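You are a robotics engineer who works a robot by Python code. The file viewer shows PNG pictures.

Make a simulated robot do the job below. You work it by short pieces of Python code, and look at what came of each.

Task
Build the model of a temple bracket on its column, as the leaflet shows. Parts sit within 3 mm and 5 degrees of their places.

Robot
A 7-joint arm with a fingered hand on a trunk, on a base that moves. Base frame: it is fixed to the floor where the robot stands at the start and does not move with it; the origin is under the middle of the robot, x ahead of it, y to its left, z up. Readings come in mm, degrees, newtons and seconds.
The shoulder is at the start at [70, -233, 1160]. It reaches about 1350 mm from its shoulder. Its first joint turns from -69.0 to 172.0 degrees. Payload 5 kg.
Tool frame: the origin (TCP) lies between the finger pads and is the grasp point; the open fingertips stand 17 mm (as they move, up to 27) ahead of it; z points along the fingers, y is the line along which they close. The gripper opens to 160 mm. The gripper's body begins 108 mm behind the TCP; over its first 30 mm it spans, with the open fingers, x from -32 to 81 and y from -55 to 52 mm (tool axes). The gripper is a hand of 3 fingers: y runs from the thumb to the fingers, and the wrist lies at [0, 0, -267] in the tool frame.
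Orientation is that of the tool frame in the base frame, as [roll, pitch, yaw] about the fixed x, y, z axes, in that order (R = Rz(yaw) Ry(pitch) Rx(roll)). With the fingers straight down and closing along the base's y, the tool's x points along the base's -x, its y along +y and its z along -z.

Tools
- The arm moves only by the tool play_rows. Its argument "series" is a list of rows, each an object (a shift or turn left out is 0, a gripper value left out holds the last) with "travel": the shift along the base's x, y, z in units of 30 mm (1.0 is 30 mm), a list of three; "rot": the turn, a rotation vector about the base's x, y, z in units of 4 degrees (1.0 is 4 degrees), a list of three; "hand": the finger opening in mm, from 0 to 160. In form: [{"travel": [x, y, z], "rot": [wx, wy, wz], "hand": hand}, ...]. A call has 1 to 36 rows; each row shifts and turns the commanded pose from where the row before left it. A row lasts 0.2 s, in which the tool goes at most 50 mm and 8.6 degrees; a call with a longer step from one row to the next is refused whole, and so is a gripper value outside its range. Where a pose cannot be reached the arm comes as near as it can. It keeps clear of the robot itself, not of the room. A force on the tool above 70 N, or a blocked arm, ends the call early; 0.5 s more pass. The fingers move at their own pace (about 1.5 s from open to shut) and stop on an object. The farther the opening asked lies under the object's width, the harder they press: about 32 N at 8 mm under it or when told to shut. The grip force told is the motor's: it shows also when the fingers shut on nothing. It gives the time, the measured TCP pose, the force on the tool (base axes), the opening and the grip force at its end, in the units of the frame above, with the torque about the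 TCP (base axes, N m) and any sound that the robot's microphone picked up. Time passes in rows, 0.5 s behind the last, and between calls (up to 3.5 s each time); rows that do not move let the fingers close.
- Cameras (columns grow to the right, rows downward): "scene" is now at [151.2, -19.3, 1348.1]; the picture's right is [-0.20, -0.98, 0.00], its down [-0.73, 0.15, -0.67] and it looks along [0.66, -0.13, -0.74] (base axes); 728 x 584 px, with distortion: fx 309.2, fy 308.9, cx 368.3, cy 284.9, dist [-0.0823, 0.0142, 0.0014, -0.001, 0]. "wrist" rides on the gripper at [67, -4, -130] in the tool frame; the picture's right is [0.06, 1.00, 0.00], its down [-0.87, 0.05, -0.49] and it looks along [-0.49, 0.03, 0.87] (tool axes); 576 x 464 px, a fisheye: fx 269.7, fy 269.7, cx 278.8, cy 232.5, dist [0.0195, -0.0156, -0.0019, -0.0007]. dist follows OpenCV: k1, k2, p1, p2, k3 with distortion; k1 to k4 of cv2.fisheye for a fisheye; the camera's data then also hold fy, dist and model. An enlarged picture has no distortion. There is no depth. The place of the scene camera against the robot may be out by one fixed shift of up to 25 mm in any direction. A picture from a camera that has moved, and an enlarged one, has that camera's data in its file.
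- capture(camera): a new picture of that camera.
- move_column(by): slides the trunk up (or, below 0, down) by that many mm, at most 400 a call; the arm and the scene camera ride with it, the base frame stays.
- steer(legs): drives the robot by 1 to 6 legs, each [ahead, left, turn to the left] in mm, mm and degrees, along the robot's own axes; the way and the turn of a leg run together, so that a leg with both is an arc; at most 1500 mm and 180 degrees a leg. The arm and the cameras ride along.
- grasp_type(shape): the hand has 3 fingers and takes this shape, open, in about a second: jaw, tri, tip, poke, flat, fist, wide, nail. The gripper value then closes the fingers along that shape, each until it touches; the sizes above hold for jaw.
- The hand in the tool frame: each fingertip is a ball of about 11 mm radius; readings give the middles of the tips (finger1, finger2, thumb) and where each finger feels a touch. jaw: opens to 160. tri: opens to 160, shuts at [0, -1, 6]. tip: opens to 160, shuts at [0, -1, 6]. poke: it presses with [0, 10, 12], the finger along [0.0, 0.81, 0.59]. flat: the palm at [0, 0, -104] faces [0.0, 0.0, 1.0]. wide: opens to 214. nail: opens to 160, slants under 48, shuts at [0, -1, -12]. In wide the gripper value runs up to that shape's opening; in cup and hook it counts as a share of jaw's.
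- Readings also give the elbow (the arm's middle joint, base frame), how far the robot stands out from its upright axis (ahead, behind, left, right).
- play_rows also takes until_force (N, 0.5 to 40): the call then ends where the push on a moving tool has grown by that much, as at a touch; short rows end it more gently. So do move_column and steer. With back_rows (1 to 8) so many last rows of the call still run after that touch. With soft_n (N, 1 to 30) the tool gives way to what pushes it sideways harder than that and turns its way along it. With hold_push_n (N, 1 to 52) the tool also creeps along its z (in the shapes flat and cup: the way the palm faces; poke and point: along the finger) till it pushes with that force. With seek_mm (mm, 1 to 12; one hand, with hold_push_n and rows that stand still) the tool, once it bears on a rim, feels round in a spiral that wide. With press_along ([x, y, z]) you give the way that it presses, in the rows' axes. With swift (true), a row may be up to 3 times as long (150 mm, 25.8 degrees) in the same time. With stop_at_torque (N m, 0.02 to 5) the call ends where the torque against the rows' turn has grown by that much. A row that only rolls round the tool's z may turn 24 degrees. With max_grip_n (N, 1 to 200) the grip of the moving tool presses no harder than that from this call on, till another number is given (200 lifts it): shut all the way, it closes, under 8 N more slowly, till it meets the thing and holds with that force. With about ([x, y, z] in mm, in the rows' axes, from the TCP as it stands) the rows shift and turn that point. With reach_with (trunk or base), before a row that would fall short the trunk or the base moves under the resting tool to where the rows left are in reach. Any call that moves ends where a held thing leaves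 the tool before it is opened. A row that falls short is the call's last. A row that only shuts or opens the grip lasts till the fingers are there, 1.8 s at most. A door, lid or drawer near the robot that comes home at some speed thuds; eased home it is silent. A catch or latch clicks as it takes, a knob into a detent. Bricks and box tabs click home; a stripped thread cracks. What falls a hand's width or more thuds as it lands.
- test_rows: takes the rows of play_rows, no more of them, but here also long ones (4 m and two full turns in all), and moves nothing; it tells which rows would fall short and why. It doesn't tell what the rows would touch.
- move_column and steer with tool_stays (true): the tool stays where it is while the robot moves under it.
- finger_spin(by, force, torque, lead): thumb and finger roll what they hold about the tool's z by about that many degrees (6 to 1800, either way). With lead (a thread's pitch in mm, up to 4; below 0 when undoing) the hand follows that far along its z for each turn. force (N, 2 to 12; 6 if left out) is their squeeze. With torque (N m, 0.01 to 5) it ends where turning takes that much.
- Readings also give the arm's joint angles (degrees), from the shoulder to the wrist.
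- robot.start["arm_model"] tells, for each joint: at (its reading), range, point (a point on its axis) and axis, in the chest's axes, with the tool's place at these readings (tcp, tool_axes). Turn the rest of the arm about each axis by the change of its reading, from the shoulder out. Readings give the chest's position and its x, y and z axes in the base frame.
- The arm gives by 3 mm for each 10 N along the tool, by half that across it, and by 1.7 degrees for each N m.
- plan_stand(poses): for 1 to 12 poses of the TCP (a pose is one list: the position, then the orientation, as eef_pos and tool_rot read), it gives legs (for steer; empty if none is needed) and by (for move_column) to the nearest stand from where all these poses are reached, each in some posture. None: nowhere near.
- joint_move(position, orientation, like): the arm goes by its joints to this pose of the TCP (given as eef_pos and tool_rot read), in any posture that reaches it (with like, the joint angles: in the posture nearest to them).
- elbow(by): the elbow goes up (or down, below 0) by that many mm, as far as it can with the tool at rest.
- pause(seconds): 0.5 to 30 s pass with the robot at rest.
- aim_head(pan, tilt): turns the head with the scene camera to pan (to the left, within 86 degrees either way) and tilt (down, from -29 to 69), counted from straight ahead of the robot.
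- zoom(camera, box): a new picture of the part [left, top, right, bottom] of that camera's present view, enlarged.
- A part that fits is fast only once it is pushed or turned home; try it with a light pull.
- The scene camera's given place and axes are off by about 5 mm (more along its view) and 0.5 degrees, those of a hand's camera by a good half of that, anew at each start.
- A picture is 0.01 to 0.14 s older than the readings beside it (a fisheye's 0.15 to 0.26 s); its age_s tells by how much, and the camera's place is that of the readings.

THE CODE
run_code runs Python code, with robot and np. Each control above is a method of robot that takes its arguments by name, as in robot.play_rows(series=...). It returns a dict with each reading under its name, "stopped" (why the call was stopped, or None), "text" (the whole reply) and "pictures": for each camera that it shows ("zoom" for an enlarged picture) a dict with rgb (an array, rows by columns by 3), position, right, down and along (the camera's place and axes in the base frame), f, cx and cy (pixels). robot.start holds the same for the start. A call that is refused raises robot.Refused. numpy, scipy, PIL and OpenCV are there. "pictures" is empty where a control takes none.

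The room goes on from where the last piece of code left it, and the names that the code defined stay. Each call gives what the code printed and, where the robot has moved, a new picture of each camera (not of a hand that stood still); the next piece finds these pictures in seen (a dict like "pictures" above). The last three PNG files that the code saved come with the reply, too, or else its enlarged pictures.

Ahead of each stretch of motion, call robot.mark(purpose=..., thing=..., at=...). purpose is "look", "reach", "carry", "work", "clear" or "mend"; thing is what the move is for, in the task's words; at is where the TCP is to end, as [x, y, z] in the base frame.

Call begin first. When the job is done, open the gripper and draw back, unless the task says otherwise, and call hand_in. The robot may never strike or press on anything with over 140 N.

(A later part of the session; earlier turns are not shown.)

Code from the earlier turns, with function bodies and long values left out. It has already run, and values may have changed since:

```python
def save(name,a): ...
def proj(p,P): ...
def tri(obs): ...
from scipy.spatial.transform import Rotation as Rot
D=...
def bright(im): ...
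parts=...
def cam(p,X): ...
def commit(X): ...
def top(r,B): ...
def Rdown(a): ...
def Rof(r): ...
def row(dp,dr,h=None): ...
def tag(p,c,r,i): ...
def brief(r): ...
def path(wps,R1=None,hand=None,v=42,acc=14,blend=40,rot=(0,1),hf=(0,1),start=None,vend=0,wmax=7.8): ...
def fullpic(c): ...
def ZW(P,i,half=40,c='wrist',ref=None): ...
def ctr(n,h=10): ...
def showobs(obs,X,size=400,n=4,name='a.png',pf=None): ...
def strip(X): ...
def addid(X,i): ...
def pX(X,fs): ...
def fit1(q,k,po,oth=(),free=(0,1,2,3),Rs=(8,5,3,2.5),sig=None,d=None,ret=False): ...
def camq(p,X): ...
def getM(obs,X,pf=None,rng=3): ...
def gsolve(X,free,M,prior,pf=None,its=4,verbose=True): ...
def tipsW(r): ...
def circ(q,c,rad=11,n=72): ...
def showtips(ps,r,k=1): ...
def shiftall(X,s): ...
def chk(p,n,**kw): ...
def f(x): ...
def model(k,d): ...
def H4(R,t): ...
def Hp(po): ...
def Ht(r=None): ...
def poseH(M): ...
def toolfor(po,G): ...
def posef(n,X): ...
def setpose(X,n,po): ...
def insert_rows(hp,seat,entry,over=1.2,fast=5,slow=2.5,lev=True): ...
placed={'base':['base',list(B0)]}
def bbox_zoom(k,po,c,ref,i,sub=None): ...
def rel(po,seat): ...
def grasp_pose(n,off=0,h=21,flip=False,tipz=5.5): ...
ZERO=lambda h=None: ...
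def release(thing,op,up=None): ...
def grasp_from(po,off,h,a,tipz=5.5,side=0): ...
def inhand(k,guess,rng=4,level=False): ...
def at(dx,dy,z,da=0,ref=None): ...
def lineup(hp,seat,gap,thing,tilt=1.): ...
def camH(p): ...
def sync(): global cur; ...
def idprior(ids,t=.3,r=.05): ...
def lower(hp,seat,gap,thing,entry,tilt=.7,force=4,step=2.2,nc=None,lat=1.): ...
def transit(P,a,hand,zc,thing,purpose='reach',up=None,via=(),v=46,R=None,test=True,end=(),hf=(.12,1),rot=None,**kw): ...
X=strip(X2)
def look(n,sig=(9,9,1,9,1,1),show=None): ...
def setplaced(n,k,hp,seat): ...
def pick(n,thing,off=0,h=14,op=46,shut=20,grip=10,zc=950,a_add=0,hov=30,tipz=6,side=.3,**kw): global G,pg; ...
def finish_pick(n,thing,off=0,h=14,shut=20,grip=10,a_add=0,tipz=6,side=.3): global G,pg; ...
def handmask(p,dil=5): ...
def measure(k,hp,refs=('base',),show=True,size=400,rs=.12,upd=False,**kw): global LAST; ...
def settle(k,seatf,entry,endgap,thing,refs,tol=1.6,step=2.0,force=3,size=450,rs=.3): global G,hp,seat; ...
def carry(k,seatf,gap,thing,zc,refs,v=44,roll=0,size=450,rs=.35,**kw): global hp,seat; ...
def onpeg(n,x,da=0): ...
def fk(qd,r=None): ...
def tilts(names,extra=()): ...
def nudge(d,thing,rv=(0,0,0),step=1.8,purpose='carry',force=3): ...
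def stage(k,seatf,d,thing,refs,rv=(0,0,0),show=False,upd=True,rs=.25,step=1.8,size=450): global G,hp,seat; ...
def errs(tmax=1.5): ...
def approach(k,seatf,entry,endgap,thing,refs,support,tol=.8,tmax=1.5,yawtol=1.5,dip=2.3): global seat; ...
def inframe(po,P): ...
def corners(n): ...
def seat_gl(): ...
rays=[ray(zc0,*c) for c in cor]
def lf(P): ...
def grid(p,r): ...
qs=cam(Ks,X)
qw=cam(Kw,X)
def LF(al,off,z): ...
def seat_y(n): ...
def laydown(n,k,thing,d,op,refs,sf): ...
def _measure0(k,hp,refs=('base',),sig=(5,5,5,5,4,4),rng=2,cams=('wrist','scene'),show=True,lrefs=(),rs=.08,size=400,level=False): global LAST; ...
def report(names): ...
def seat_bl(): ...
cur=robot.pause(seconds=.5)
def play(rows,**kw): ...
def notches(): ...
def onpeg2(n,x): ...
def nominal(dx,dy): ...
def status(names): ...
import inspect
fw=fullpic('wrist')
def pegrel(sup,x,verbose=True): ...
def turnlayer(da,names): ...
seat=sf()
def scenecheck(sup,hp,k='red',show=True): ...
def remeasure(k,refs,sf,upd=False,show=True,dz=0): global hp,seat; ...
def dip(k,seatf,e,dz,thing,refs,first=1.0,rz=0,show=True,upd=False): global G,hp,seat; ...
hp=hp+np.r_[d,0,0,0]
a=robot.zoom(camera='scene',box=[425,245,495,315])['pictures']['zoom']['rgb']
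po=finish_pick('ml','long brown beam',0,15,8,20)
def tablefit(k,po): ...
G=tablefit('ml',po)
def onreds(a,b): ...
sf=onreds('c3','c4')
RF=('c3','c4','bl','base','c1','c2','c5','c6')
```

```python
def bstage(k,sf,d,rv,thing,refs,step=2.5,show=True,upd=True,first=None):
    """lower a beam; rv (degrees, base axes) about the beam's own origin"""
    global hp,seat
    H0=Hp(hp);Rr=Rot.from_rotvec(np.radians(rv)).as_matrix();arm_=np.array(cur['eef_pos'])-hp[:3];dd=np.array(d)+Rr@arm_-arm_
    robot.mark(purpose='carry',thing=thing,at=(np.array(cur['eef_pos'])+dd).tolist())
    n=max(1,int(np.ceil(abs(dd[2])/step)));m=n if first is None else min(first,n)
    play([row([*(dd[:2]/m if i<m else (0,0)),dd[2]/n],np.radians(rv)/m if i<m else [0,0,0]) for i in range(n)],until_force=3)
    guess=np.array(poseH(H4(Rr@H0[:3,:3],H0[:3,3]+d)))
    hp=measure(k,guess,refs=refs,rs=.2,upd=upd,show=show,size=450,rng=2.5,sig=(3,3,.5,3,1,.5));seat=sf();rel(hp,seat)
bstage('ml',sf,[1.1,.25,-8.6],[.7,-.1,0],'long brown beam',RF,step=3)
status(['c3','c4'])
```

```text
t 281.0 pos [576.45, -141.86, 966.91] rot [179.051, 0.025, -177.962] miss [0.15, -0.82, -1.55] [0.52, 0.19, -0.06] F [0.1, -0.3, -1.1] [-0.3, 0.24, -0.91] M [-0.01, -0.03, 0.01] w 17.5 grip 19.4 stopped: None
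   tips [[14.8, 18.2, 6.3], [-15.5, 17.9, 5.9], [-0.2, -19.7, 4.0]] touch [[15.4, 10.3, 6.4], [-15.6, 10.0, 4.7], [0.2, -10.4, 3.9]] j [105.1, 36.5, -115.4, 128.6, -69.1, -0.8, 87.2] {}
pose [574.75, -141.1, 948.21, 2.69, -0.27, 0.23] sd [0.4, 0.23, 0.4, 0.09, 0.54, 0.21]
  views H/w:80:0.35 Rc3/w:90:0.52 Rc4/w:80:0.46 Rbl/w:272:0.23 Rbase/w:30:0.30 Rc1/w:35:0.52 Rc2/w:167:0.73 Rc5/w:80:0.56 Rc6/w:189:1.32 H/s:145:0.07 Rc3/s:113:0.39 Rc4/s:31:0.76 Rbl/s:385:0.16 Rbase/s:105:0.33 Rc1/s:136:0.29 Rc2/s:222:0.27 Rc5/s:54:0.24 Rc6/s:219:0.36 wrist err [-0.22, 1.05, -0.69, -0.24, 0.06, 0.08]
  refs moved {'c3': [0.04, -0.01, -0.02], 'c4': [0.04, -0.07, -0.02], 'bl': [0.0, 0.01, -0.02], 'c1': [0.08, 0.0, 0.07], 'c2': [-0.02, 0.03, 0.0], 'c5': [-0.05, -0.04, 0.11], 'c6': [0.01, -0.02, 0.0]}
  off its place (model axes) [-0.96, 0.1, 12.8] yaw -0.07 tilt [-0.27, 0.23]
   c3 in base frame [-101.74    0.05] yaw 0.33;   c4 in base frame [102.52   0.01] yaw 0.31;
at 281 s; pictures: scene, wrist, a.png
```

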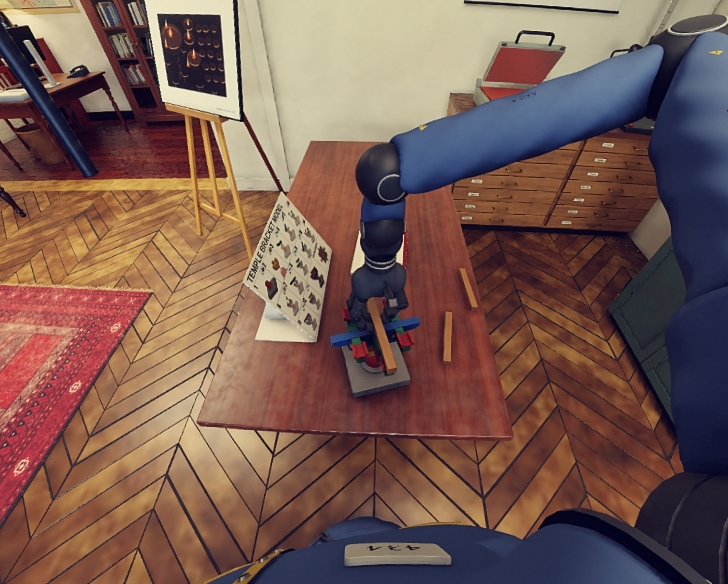

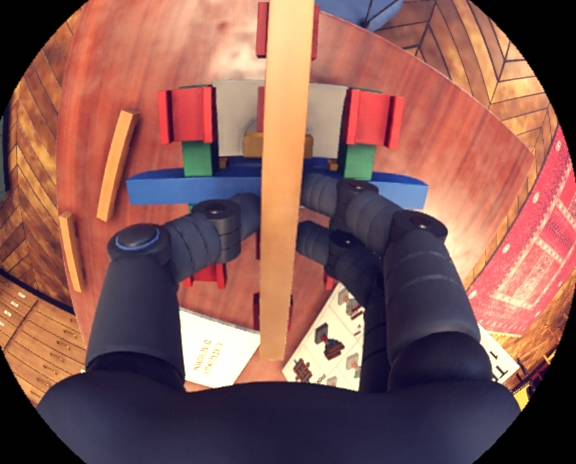

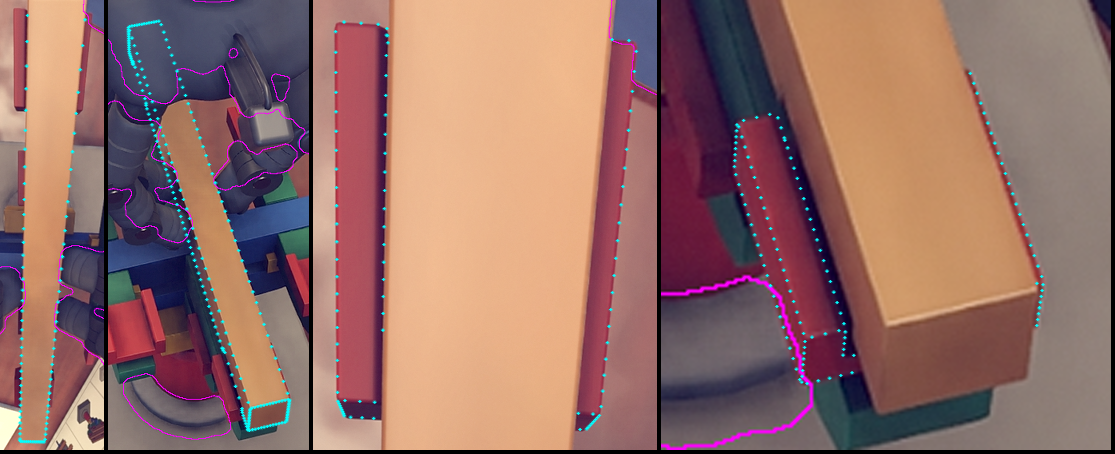

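```python
bstage('ml',sf,[.75,-.05,-7.2],[0,-.1,0.03],'long brown beam',RF,step=1.8,first=2,upd=False)
tilts(['gl','c3','bl'],[('ml',hp)]);
```

```text
t 282.4 pos [576.63, -142.29, 960.1] rot [179.118, 0.105, -177.948] miss [-0.54, -0.38, 0.39] [-0.06, 0.02, -0.02] F [-0.3, 0.7, -0.3] [0.23, 0.38, -1.13] M [-0.02, 0.02, 0.0] w 17.5 grip 20.6 stopped: None
   tips [[14.8, 18.2, 6.3], [-15.5, 17.9, 5.9], [-0.2, -19.7, 4.0]] touch [[14.9, 10.7, 6.0], [-14.7, 9.9, 5.1], [-0.3, -10.2, 4.4]] j [104.4, 36.4, -115.6, 128.3, -68.9, -1.5, 86.9] {}
pose [575.49, -141.32, 940.75, 2.68, -0.05, 0.02] sd [0.39, 0.23, 0.4, 0.09, 0.55, 0.2]
  views H/w:80:0.32 Rc3/w:87:0.73 Rc4/w:80:0.43 Rbl/w:265:0.25 Rbase/w:30:0.11 Rc1/w:35:0.59 Rc2/w:163:0.78 Rc5/w:96:0.50 Rc6/w:187:1.16 H/s:141:0.15 Rc3/s:96:0.31 Rbl/s:384:0.16 Rbase/s:105:0.38 Rc1/s:133:0.27 Rc2/s:221:0.27 Rc5/s:85:0.58 Rc6/s:220:0.38 wrist err [-0.07, 0.54, -0.66, -0.03, 0.08, 0.05]
  refs moved {'c3': [0.02, -0.02, -0.03], 'c4': [0.03, -0.09, -0.2], 'bl': [-0.0, -0.01, 0.01], 'c1': [-0.05, 0.0, 0.03], 'c2': [0.04, 0.07, -0.01], 'c5': [0.05, 0.08, 0.06], 'c6': [0.01, 0.04, -0.01]}
  off its place (model axes) [-0.23, -0.16, 5.34] yaw -0.08 tilt [-0.05, 0.02]
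   gl [-0.05, 0.04, -0.09, -0.03, -0.12, 0.36] 82 90
   c3 [0.02, 0.05, 0.04, -0.2, -0.37, -0.14] 83 112
   bl [0.21, 0.1, 0.1, -0.14, -0.35, 0.26] 365 383
at 282 s; pictures: scene, wrist, a.png
```

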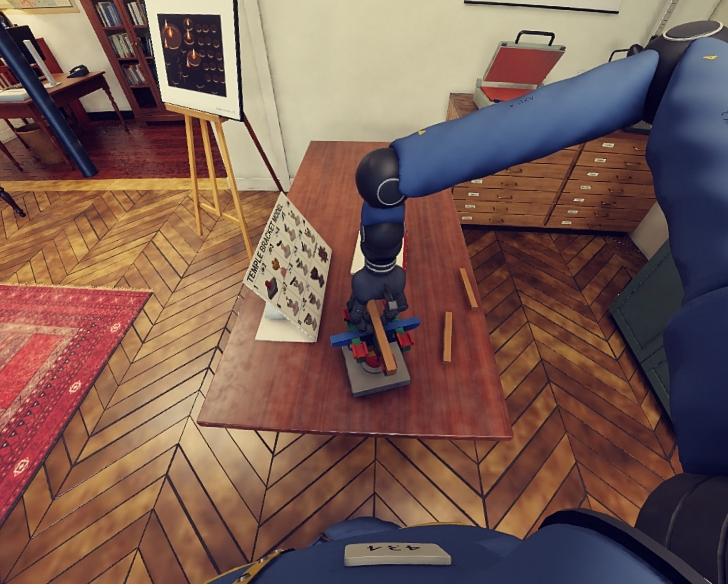

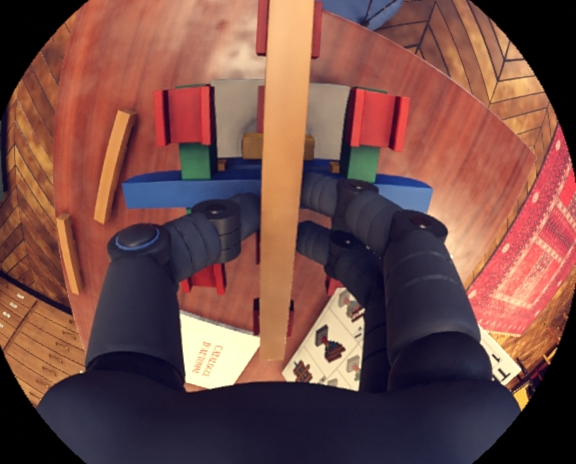

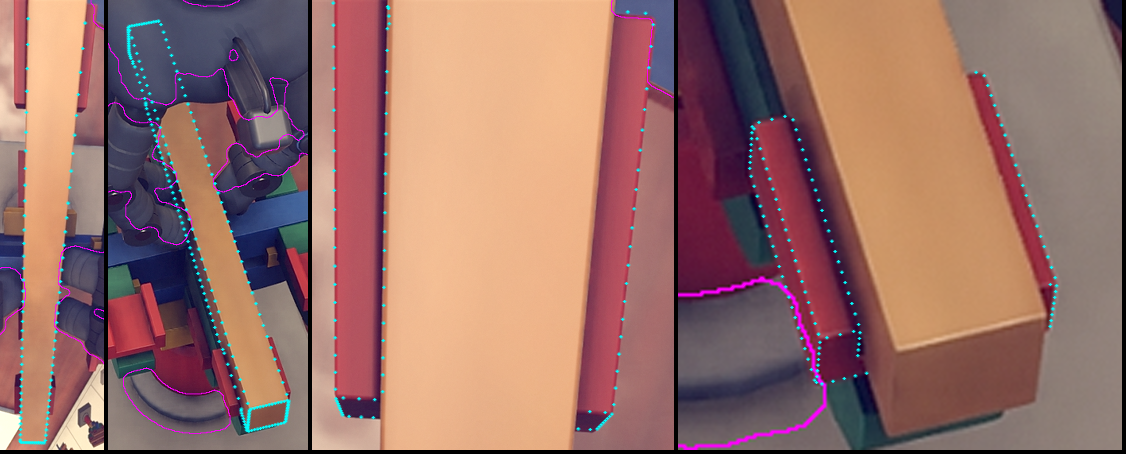

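```python
bstage('ml',sf,[.1,.1,-4.6],[0,0,0.03],'long brown beam',RF,step=1.6,first=1,upd=False)
tilts(['gl','c3','bl'],[('ml',hp)]);
```

```text
t 283.6 pos [576.78, -140.55, 954.69] rot [178.982, 0.177, -177.919] miss [0.05, 1.64, -0.81] [0.14, -0.07, -0.0] F [-0.8, -0.1, 1.2] [-0.02, -0.18, 0.74] M [0.01, -0.01, 0.02] w 17.7 grip 20.4 stopped: None
   tips [[14.8, 18.2, 6.3], [-15.5, 17.9, 5.9], [-0.2, -19.7, 4.0]] touch [[15.4, 10.5, 6.3], [-14.4, 9.8, 5.2], [-0.7, -9.4, 3.7]] j [104.0, 36.3, -115.7, 128.1, -68.8, -1.9, 86.8] {}
pose [575.69, -140.97, 936.14, 2.71, 0.1, -0.04] sd [0.39, 0.24, 0.4, 0.09, 0.56, 0.2]
  views H/w:80:0.30 Rc3/w:107:0.39 Rc4/w:134:0.50 Rbl/w:259:0.22 Rbase/w:32:0.20 Rc1/w:47:0.58 Rc2/w:161:0.76 Rc5/w:101:0.57 Rc6/w:172:0.80 H/s:139:0.11 Rc3/s:106:0.28 Rbl/s:381:0.17 Rbase/s:104:0.33 Rc1/s:123:0.26 Rc2/s:220:0.29 Rc5/s:76:0.64 Rc6/s:219:0.38 wrist err [-0.03, -0.54, 0.3, -0.09, 0.12, 0.03]
  refs moved {'c3': [0.08, 0.07, -0.16], 'c4': [0.16, -0.04, -0.23], 'bl': [-0.03, 0.0, -0.0], 'c1': [-0.07, -0.01, 0.03], 'c2': [0.04, -0.01, -0.02], 'c5': [-0.02, 0.16, 0.08], 'c6': [0.01, 0.02, -0.0]}
  off its place (model axes) [-0.01, 0.18, 0.73] yaw -0.04 tilt [0.1, -0.04]
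   gl [0.04, 0.01, 0.05, -0.15, 2.4, 0.05] 71 85
   c3 [0.12, 0.18, 0.05, -0.03, 0.08, 0.02] 95 111
   bl [0.21, 0.09, 0.13, -0.18, -0.29, 0.3] 350 379
at 284 s; pictures: scene, wrist, a.png
```

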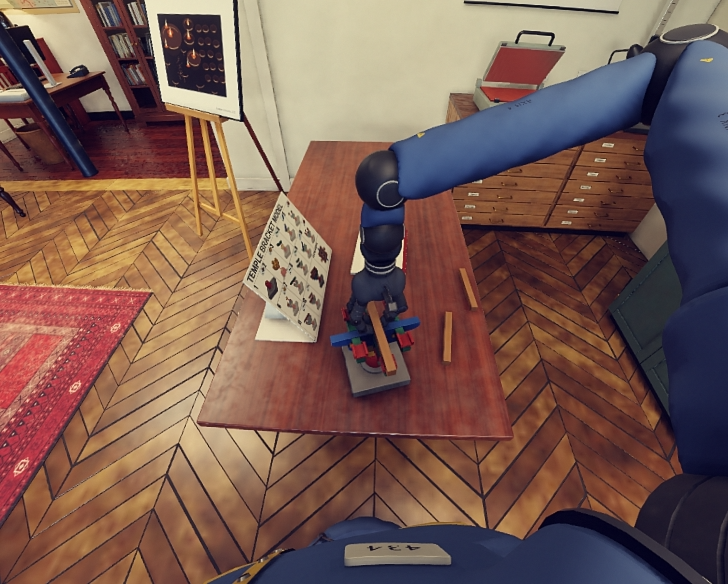

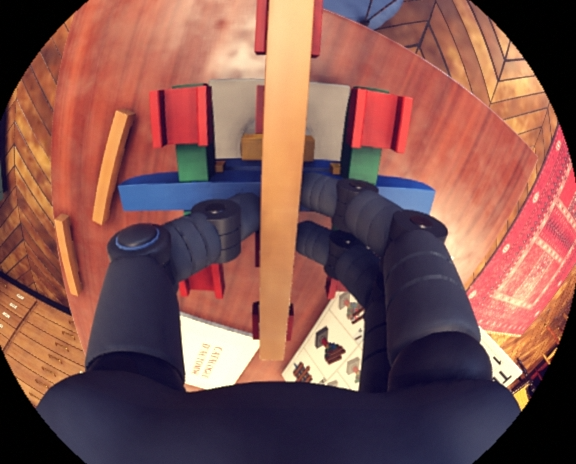

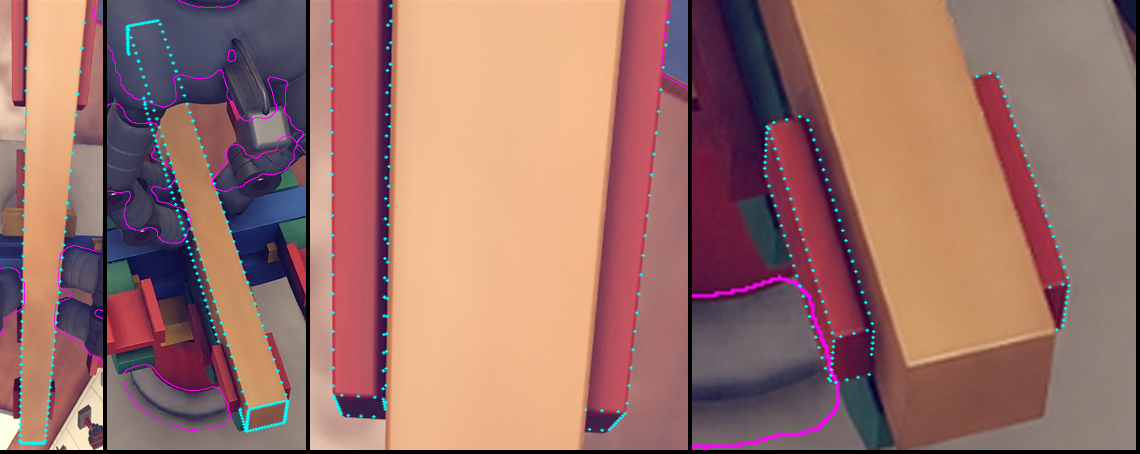

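```python
Pc=np.array(cur['eef_pos'])+[0,0,15]
zs17=ZW(Pc,None,60,'scene');zw17=ZW(Pc,None,75,'wrist');H17=Ht().copy()
save('a.png',bright(zs17['rgb']));save('b.png',bright(zw17['rgb']))
print(zs17['rgb'].shape,zw17['rgb'].shape)
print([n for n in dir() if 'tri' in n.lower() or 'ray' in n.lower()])
```

```text
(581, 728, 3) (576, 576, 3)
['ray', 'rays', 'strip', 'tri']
at 284 s; pictures: a.png, b.png
```

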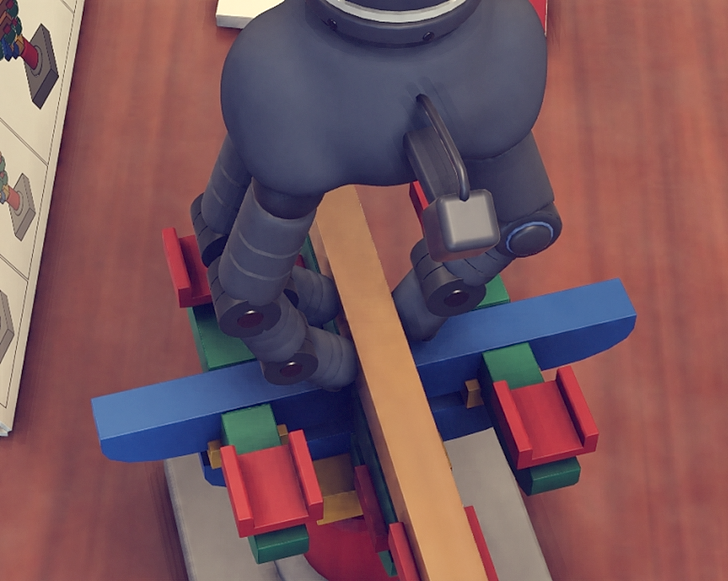

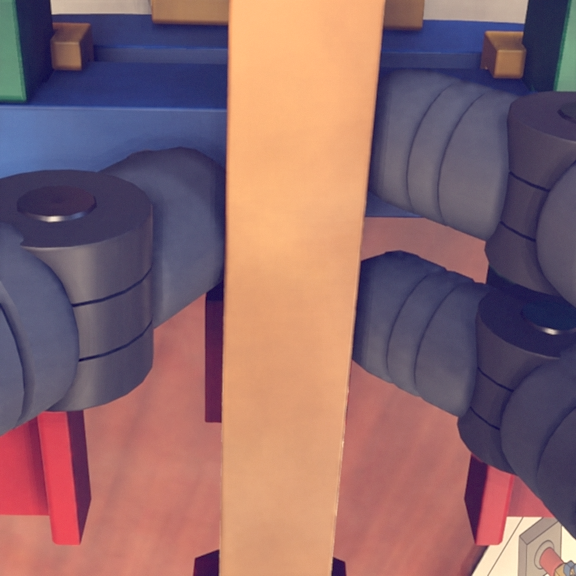

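```python
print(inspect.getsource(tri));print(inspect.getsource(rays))
fw=fullpic('wrist');qw=cam(fw,X);qs=cam(zs17,X)
def rayof(q,uv):
    r=np.array(rays(q,np.array([uv],float)))
    return r.reshape(-1,3)[0]
def tri2(a,ua,b,ub):
    A=np.zeros((3,3));bb=np.zeros(3)
    for q,u in((a,ua),(b,ub)):
        d=rayof(q,u);d=d/np.linalg.norm(d);Mx=np.eye(3)-np.outer(d,d);A+=Mx;bb+=Mx@np.array(q['position'])
    return np.linalg.solve(A,bb)
for nm,uw,us in(('finger distal',(358,186.5),(291,369)),('thumb distal',(216,210),(457,298)),('finger middle',(420,219),(251,318)),('thumb middle',(135,237),(531,238))):
    P=tri2(qw,uw,qs,us);print(nm,(np.linalg.inv(H17)@np.r_[P,1])[:3], proj(qw,P[None]),proj(qs,P[None]))
```

```text
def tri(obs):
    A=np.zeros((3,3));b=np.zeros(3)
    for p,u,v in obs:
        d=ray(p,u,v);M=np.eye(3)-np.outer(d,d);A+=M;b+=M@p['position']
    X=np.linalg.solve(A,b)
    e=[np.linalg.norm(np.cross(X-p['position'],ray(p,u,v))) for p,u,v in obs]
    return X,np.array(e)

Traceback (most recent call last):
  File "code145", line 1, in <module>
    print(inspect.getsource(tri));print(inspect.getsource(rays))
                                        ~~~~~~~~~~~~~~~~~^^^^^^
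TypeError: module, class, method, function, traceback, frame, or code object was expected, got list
at 284 s; pictures: none, as the robot has not moved
```

```python
fw=fullpic('wrist');qw=cam(fw,X);qs=cam(zs17,X)
for nm,uw,us in(('finger distal',(358,186.5),(291,369)),('thumb distal',(216,210),(457,298)),('finger middle',(420,219),(251,318)),('thumb middle',(135,237),(531,238))):
    P,e=tri([(qw,*uw),(qs,*us)]);print(nm,(np.linalg.inv(H17)@np.r_[P,1])[:3],e)
```

```text
finger distal [ 25.75  37.1  -11.39] [0.4 0.4]
thumb distal [  9.38 -32.14 -13.26] [0.68 0.68]
finger middle [ 27.58  52.09 -49.77] [0.59 0.59]
thumb middle [ 12.97 -57.93 -48.52] [0.08 0.08]
at 284 s; pictures: none, as the robot has not moved
```

```python
robot.mark(purpose='clear',thing='long brown beam',at=list(cur['eef_pos']))
play([ZERO(36)])
g=measure('ml',hp,refs=RF,rs=.2,upd=True,size=450,rng=2.5,sig=(3,3,1,3,.5,.3));rel(g,sf());placed['ml']=['ml',list(g[:4])]
status(['ml','c1','c2','c3','c4','c5','c6','bl'])
```

```text
t 284.8 pos [576.8, -140.49, 954.4] rot [179.001, 0.183, -177.918] miss [0.02, 0.06, -0.29] [-0.02, -0.01, 0.0] F [-0.4, 0.4, -0.2] [-0.1, 0.17, 0.73] M [-0.03, -0.04, 0.04] w 36.9 grip 0.0 stopped: None
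   tips [[15.2, 27.9, 6.1], [-15.4, 28.9, 6.1], [0.4, -29.6, 3.5]] touch None j [104.0, 36.3, -115.7, 128.1, -68.8, -1.9, 86.8] {}
pose [575.66, -141.05, 936.18, 2.71, 0.24, -0.07] sd [0.42, 0.18, 0.52, 0.08, 0.38, 0.18]
  views H/w:87:0.32 Rc3/w:104:0.36 Rc4/w:112:0.58 Rbl/w:254:0.25 Rbase/w:31:0.10 Rc1/w:64:0.41 Rc2/w:157:0.78 Rc5/w:124:0.67 Rc6/w:163:0.67 H/s:155:0.11 Rc3/s:100:0.29 Rbl/s:381:0.17 Rbase/s:105:0.40 Rc1/s:90:0.23 Rc2/s:220:0.24 Rc5/s:96:0.71 Rc6/s:220:0.37 wrist err [0.22, -0.46, 0.13, -0.09, 0.12, 0.02]
  refs moved {'c3': [0.05, -0.03, -0.14], 'c4': [0.18, -0.07, -0.17], 'bl': [-0.04, 0.03, -0.03], 'c1': [-0.05, -0.02, 0.03], 'c2': [0.01, 0.05, -0.04], 'c5': [0.0, 0.15, -0.07], 'c6': [-0.06, 0.06, 0.01]}
  off its place (model axes) [-0.16, 0.16, 0.77] yaw -0.03 tilt [0.24, -0.07]
   ml in base frame [0.35 0.14] yaw -0.06;   c1 in base frame [52.83 54.43] yaw 1.12;   c2 in base frame [-55.22  52.92] yaw 0.19;   c3 in base frame [-101.69    0.02] yaw 0.18;   c4 in base frame [102.7   -0.07] yaw 0.14;   c5 in base frame [ 56.47 -53.11] yaw 0.83;   c6 in base frame [-52.34 -55.15] yaw 0.67;   bl in base frame [-0.07  0.1 ] yaw 1.38;
at 285 s; pictures: scene, wrist, a.png
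```

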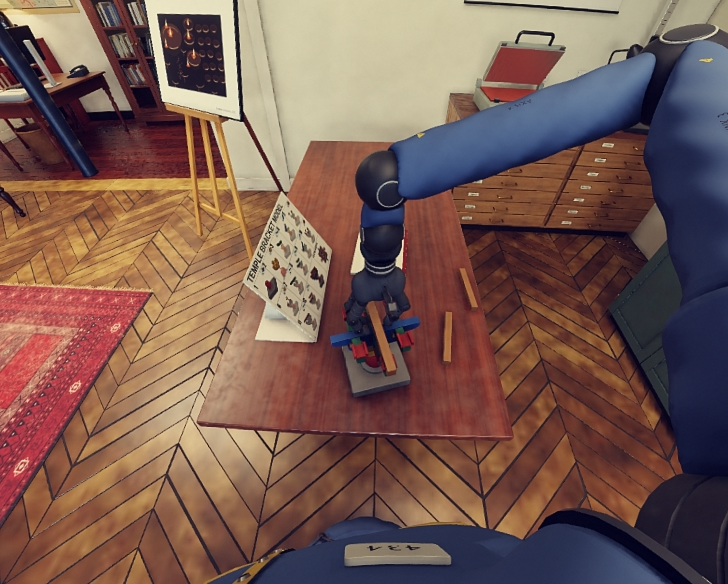

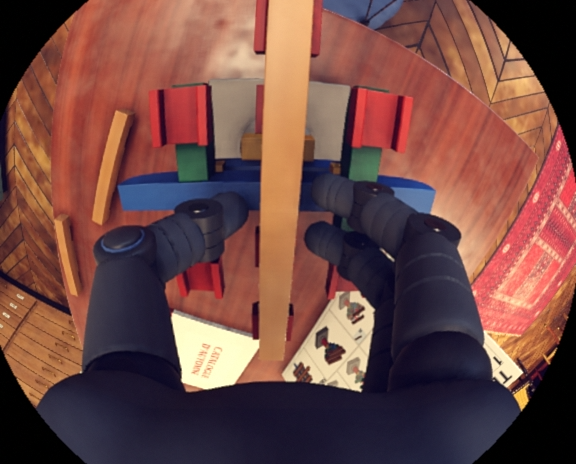

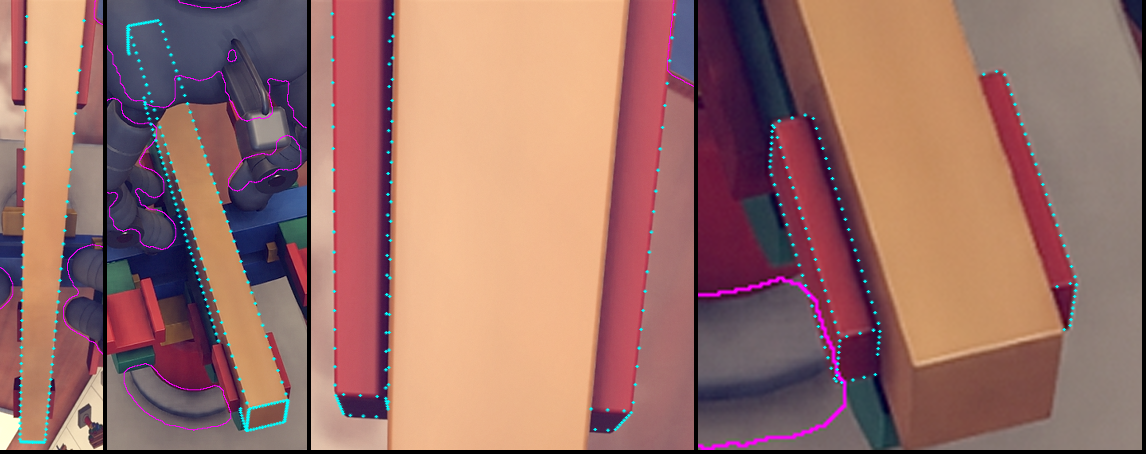

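```python
k,po=parts['m2'];P=grasp_from(po,0,17.5,po[3],tipz=6,side=.3)
transit(P+[0,0,32],po[3],40,870,'short brown beam',up=1022,via=[(603,-290,1005)])
pg=look('m2',show='b.png')
tilts(['ml','gL','gR','bl','c1','c2','c5','c6'])
z=ZW([575,-141,910],None,130,'scene');save('a.png',z['rgb'])
```

```text
13 rows; every row is in reach
t 287.9 pos [619.69, -379.18, 796.46] rot [-179.554, -0.185, 157.232] miss [-0.39, -0.5, 0.49] [-0.34, 0.34, 0.29] F [-0.4, 0.6, 0.2] [0.37, -0.11, -0.08] M [0.04, -0.01, -0.01] w 41.1 grip 0.1 stopped: None
   tips [[15.1, 29.8, 5.8], [-14.6, 31.4, 6.0], [-0.5, -32.2, 4.4]] touch None j [93.7, 56.0, -123.1, 113.4, -61.9, -9.9, 77.2] {}
m2 seen at [-0.37, 0.15, 0.08, 0.03] 106 0.37
   ml [0.1, 0.13, 0.21, 0.02, 0.32, -0.11] 205 212
   gL [-0.15, 0.06, -0.23, -0.0, 0.17, 0.17] 148 154
   gR [-0.22, -0.08, -0.37, -0.04, -0.05, -0.56] 200 214
   bl [0.13, 0.02, 0.12, -0.23, -0.25, 0.39] 404 411
   c1 [0.08, -0.48, 0.15, -0.53, -1.45, -0.56] 194 247
   c2 [0.1, -0.15, 0.24, -0.33, -0.77, -0.33] 174 224
   c5 [0.03, 0.03, 0.08, 0.05, 0.34, -0.47] 218 236
   c6 [0.16, 0.09, 0.12, 0.05, 0.16, -0.41] 193 220
at 288 s; pictures: scene, wrist, b.png, a.png
```

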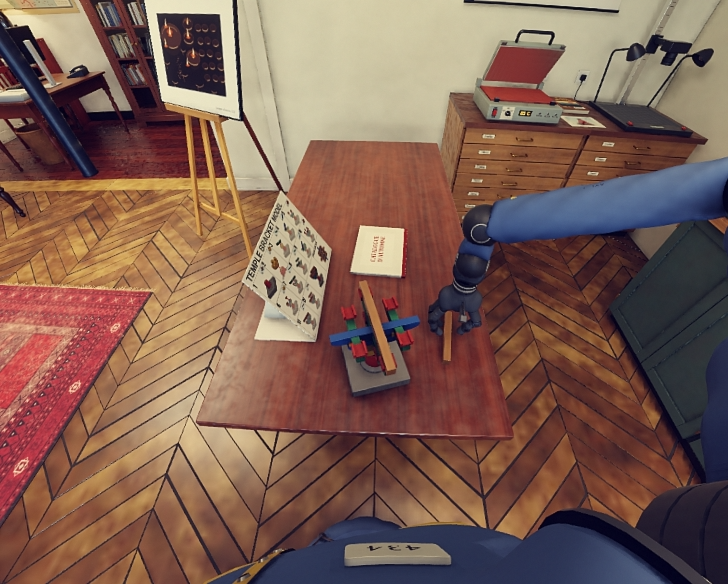

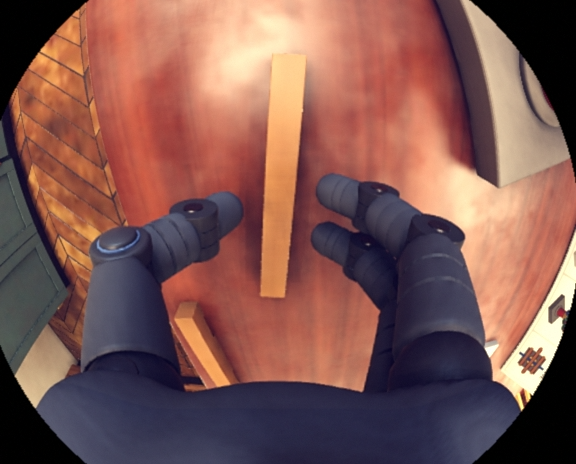

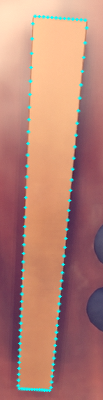

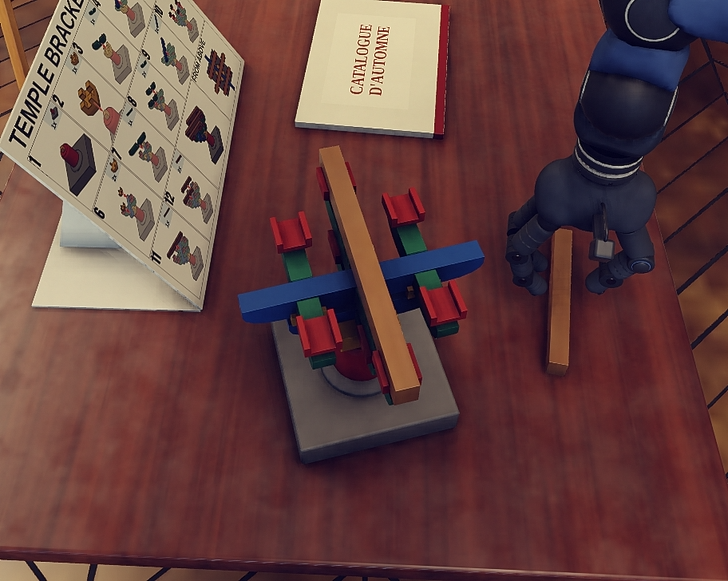

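```python
po=finish_pick('m2','short brown beam',0,17.5,8,16)
G=tablefit('ms',po);print(G[:3,3])
```

```text
m2 seen at [-0.36, 0.14, 0.08, 0.03] 106 0.36
t 290.4 pos [620.34, -378.2, 764.0] rot [179.782, 0.243, 156.662] miss [0.62, 0.33, -0.05] [0.1, -0.31, -0.31] F [-0.4, -0.4, -0.4]  M [0.04, 0.0, -0.01] w 20.0 grip 16.3 stopped: None
   tips [[15.4, 15.9, 5.9], [-14.7, 18.2, 5.3], [-0.5, -18.9, 2.9]] touch [[14.6, 9.1, 4.8], [-14.8, 10.1, 5.4], [-0.3, -10.2, 3.2]] j [90.4, 55.5, -123.0, 111.6, -59.0, -11.7, 76.1] {}
in hand: pose [620.42, -378.7, 741.04, -22.12, -0.7, -0.29] in tool [-0.18 -0.52 22.96] n 93 med 0.43 sd [0.38, 0.88, 0.97, 0.14, 2.37, 0.85]
scene [ 620.33 -379.26  740.47  -22.09] 165 0.4 wrist [ 620.53 -378.44  741.29  -22.09] 93 0.4
[-0.17 -0.23 22.71]
at 290 s; pictures: scene, wrist, c.png
```

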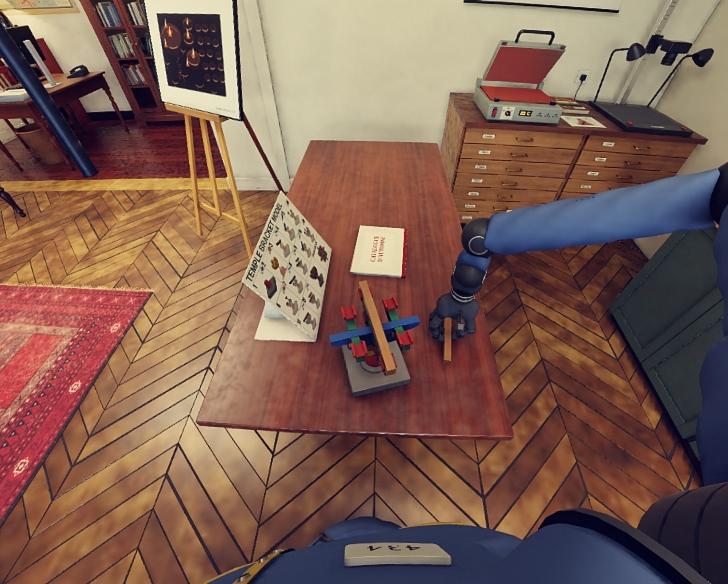

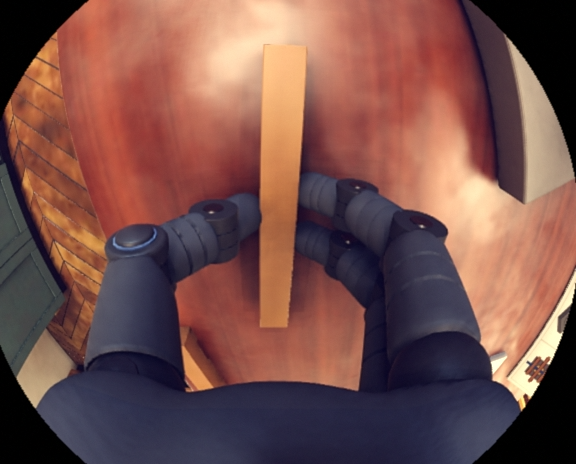

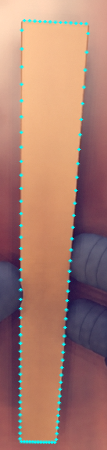

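```python
def onreds(a,b):
    def f():
        A,B=np.array(placed[a][1]),np.array(placed[b][1]);m=(A+B)/2
        return np.array([m[0],m[1],936.2,np.degrees(np.arctan2(B[1]-A[1],B[0]-A[0]))])
    return f
sf=onreds('c2','c1');print(sf());RF=('c2','c1','ml','bl','base','c6','c3','gL')
carry('ms',sf,19,'short brown beam',1018,RF,up=1005,v=42,roll=.6)
status(['c1','c2','gL','ml'])
```

```text
[571.54 -87.65 936.2    3.57]
17 rows; every row is in reach
t 294.3 pos [570.36, -87.71, 978.27] rot [179.152, 0.0, -177.629] miss [-0.92, 0.04, 0.36] [0.02, 0.23, 0.05] F [1.2, 1.0, -0.6] [0.15, -0.04, -0.46] M [0.0, -0.03, 0.02] w 19.6 grip 16.7 stopped: None
   tips [[15.4, 15.9, 5.9], [-15.3, 17.2, 6.0], [-0.5, -18.9, 2.9]] touch [[14.5, 8.7, 4.9], [-14.3, 10.2, 5.0], [-0.2, -10.6, 3.9]] j [105.4, 30.4, -114.1, 127.9, -68.6, 0.5, 92.5] {}
pose [570.99, -89.18, 955.04, 3.37, -0.42, 1.23] sd [0.19, 0.17, 0.33, 0.08, 0.45, 0.2]
  views H/w:93:0.36 Rc2/w:45:0.47 Rc1/w:55:0.47 Rml/w:137:0.26 Rbl/w:250:0.23 Rc6/w:170:0.79 Rc3/w:99:0.53 H/s:179:0.18 Rc2/s:100:0.34 Rc1/s:62:0.55 Rml/s:130:0.18 Rbl/s:361:0.20 Rbase/s:104:0.35 Rc6/s:219:0.32 Rc3/s:100:0.23 RgL/s:65:0.25 wrist err [0.58, -0.7, -0.83, -0.26, 0.08, -0.0]
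  refs moved {'c2': [-0.05, 0.05, 0.16], 'c1': [-0.06, 0.1, -0.04], 'ml': [0.08, 0.04, 0.05], 'bl': [0.04, 0.02, 0.05], 'c6': [0.03, -0.06, 0.0], 'c3': [0.16, -0.01, -0.11], 'gL': [-0.04, 0.01, 0.01]}
  off its place (model axes) [-0.57, -1.58, 18.84] yaw -0.23 tilt [-0.42, 1.23]
   c1 in base frame [52.78 54.53] yaw 1.08;   c2 in base frame [-55.27  52.97] yaw 0.35;   gL in base frame [-1.66 53.78] yaw 0.80;   ml in base frame [0.42 0.18] yaw -0.01;
at 294 s; pictures: scene, wrist, a.png
```

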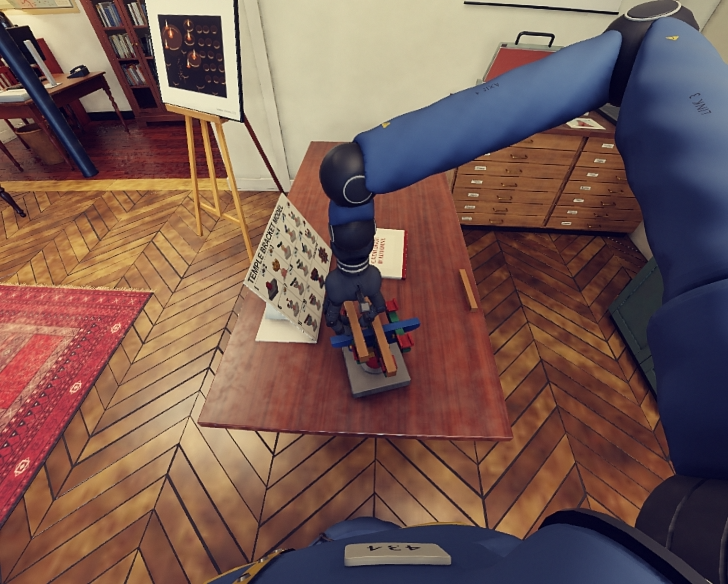

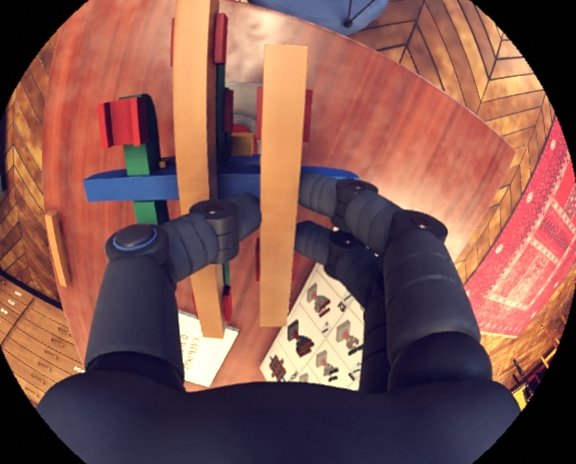

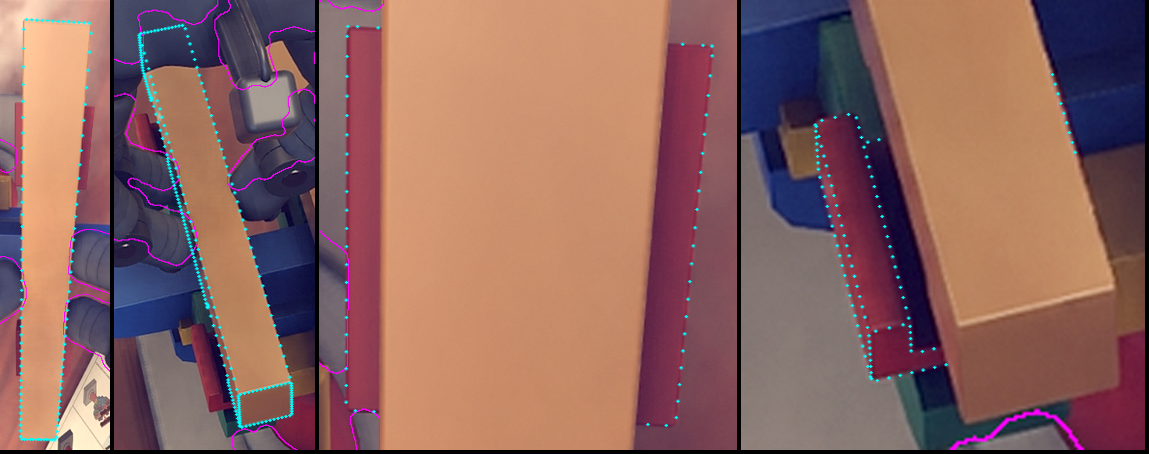

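```python
print('predicted',np.round(poseH(Ht()@G),2))
G2,p2=inhand('ms',poseH(Ht()@G))
print(np.degrees(Rot.from_matrix(G2[:3,:3]@G[:3,:3].T).as_rotvec()))
h=np.array(hp);h[5]=0
hp=measure('ms',h,refs=RF,rs=.2,upd=False,size=600,rng=2.5,sig=(3,3,1,3,.7,.15));seat=sf();rel(hp,seat)
```

```text
predicted [570.53 -87.59 955.55   3.62   0.64   0.23]
in hand: pose [570.6, -87.79, 955.69, 3.41, 0.03, 0.83] in tool [-0.24 -0.42 22.57] n 93 med 0.35 sd [0.16, 0.94, 0.94, 0.14, 2.38, 0.8]
[0.62 0.59 0.21]
pose [571.41, -89.04, 956.12, 3.46, -0.33, 0.08] sd [0.17, 0.15, 0.38, 0.08, 0.38, 0.14]
  views H/w:82:0.48 Rc2/w:45:0.46 Rc1/w:55:0.45 Rml/w:138:0.28 Rbl/w:251:0.23 Rc6/w:170:0.74 Rc3/w:100:0.49 H/s:180:0.31 Rc2/s:103:0.41 Rc1/s:61:0.57 Rml/s:129:0.16 Rbl/s:358:0.20 Rbase/s:104:0.36 Rc6/s:218:0.31 Rc3/s:96:0.27 RgL/s:67:0.27 wrist err [0.61, -0.62, -0.82, -0.28, 0.09, 0.0]
  refs moved {'c2': [0.01, 0.02, 0.01], 'c1': [-0.02, 0.03, 0.0], 'ml': [0.02, 0.01, 0.01], 'bl': [0.02, -0.0, 0.01], 'c6': [0.02, 0.01, 0.0], 'c3': [0.01, 0.0, -0.01], 'gL': [-0.01, -0.0, 0.01]}
  off its place (model axes) [-0.14, -1.46, 19.92] yaw -0.13 tilt [-0.33, 0.08]
at 294 s; pictures: c.png, a.png
```

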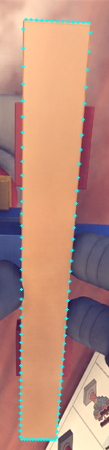

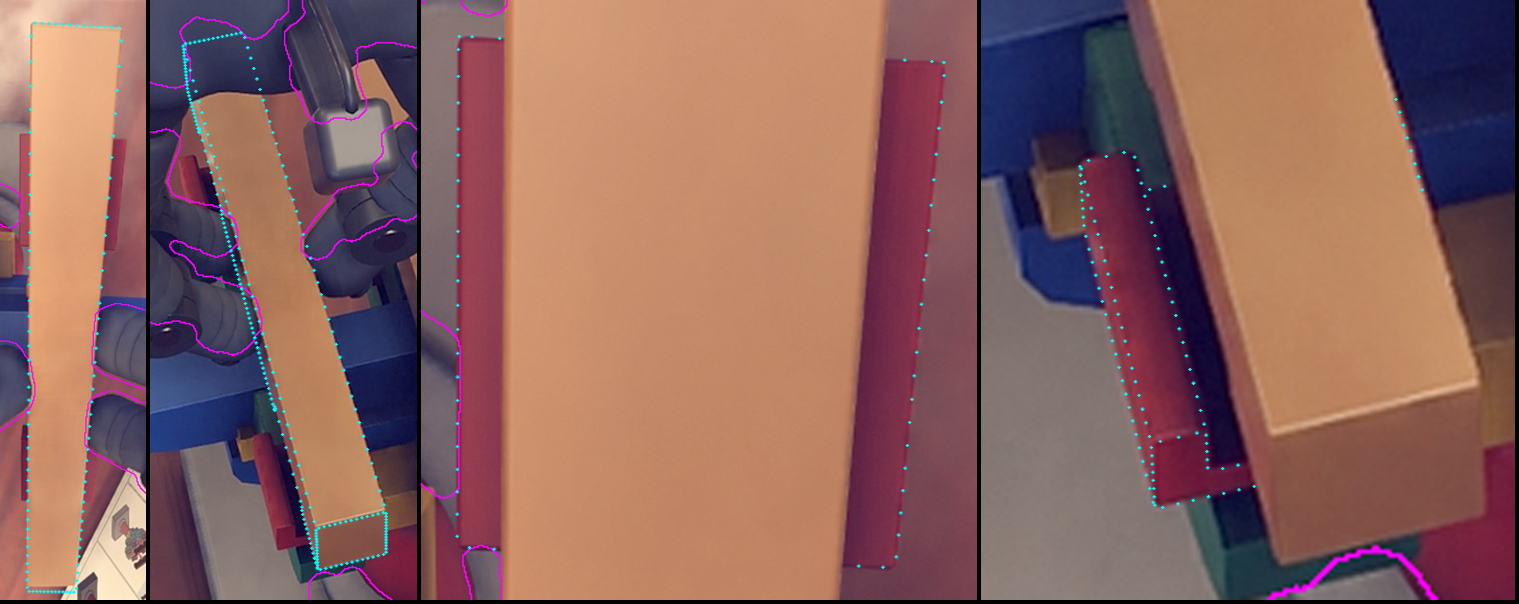

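```python
hp=np.array([571.1,-89.12,955.3,3.4,-.4,1.0])
bstage('ms',sf,[.45,1.4,-6.2],[.3,-.9,.15],'short brown beam',RF,step=3.1)
status(['c1','c2','gL','ml'])
```

```text
t 295.5 pos [571.76, -86.58, 972.35] rot [178.8, 1.148, -177.432] miss [1.31, -0.15, 0.29] [0.1, -0.23, 0.05] F [0.3, -0.4, -0.3] [-0.03, -0.23, -0.27] M [0.01, 0.01, -0.01] w 19.6 grip 16.1 stopped: None
   tips [[15.4, 15.9, 5.9], [-15.3, 17.2, 6.0], [-0.5, -18.9, 2.9]] touch [[15.1, 8.9, 5.0], [-14.7, 9.8, 5.4], [-0.6, -9.9, 3.4]] j [104.8, 30.4, -114.3, 128.4, -68.3, -1.6, 92.5] {}
pose [571.66, -87.2, 949.13, 3.7, -0.13, -0.17] sd [0.16, 0.16, 0.28, 0.08, 0.42, 0.19]
  views H/w:95:0.45 Rc2/w:76:0.73 Rc1/w:98:0.47 Rml/w:130:0.30 Rbl/w:253:0.22 Rc6/w:200:0.66 Rc3/w:97:0.55 H/s:169:0.17 Rc2/s:123:0.34 Rc1/s:85:0.38 Rml/s:129:0.20 Rbl/s:348:0.17 Rbase/s:104:0.34 Rc6/s:218:0.30 Rc3/s:97:0.21 RgL/s:61:0.16 wrist err [-0.75, -0.33, -0.58, -0.18, 0.03, 0.12]
  refs moved {'c2': [0.13, -0.04, -0.04], 'c1': [-0.04, -0.12, -0.03], 'ml': [0.02, -0.03, -0.04], 'bl': [0.0, 0.03, -0.02], 'c6': [-0.02, 0.05, 0.06], 'c3': [0.11, 0.02, -0.04], 'gL': [-0.0, 0.04, -0.0]}
  off its place (model axes) [0.16, 0.45, 12.93] yaw 0.14 tilt [-0.13, -0.17]
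   c1 in base frame [52.73 54.42] yaw 1.05;   c2 in base frame [-55.15  52.92] yaw 0.31;   gL in base frame [-1.67 53.82] yaw 0.80;   ml in base frame [0.44 0.15] yaw -0.05;
at 296 s; pictures: scene, wrist, a.png
```

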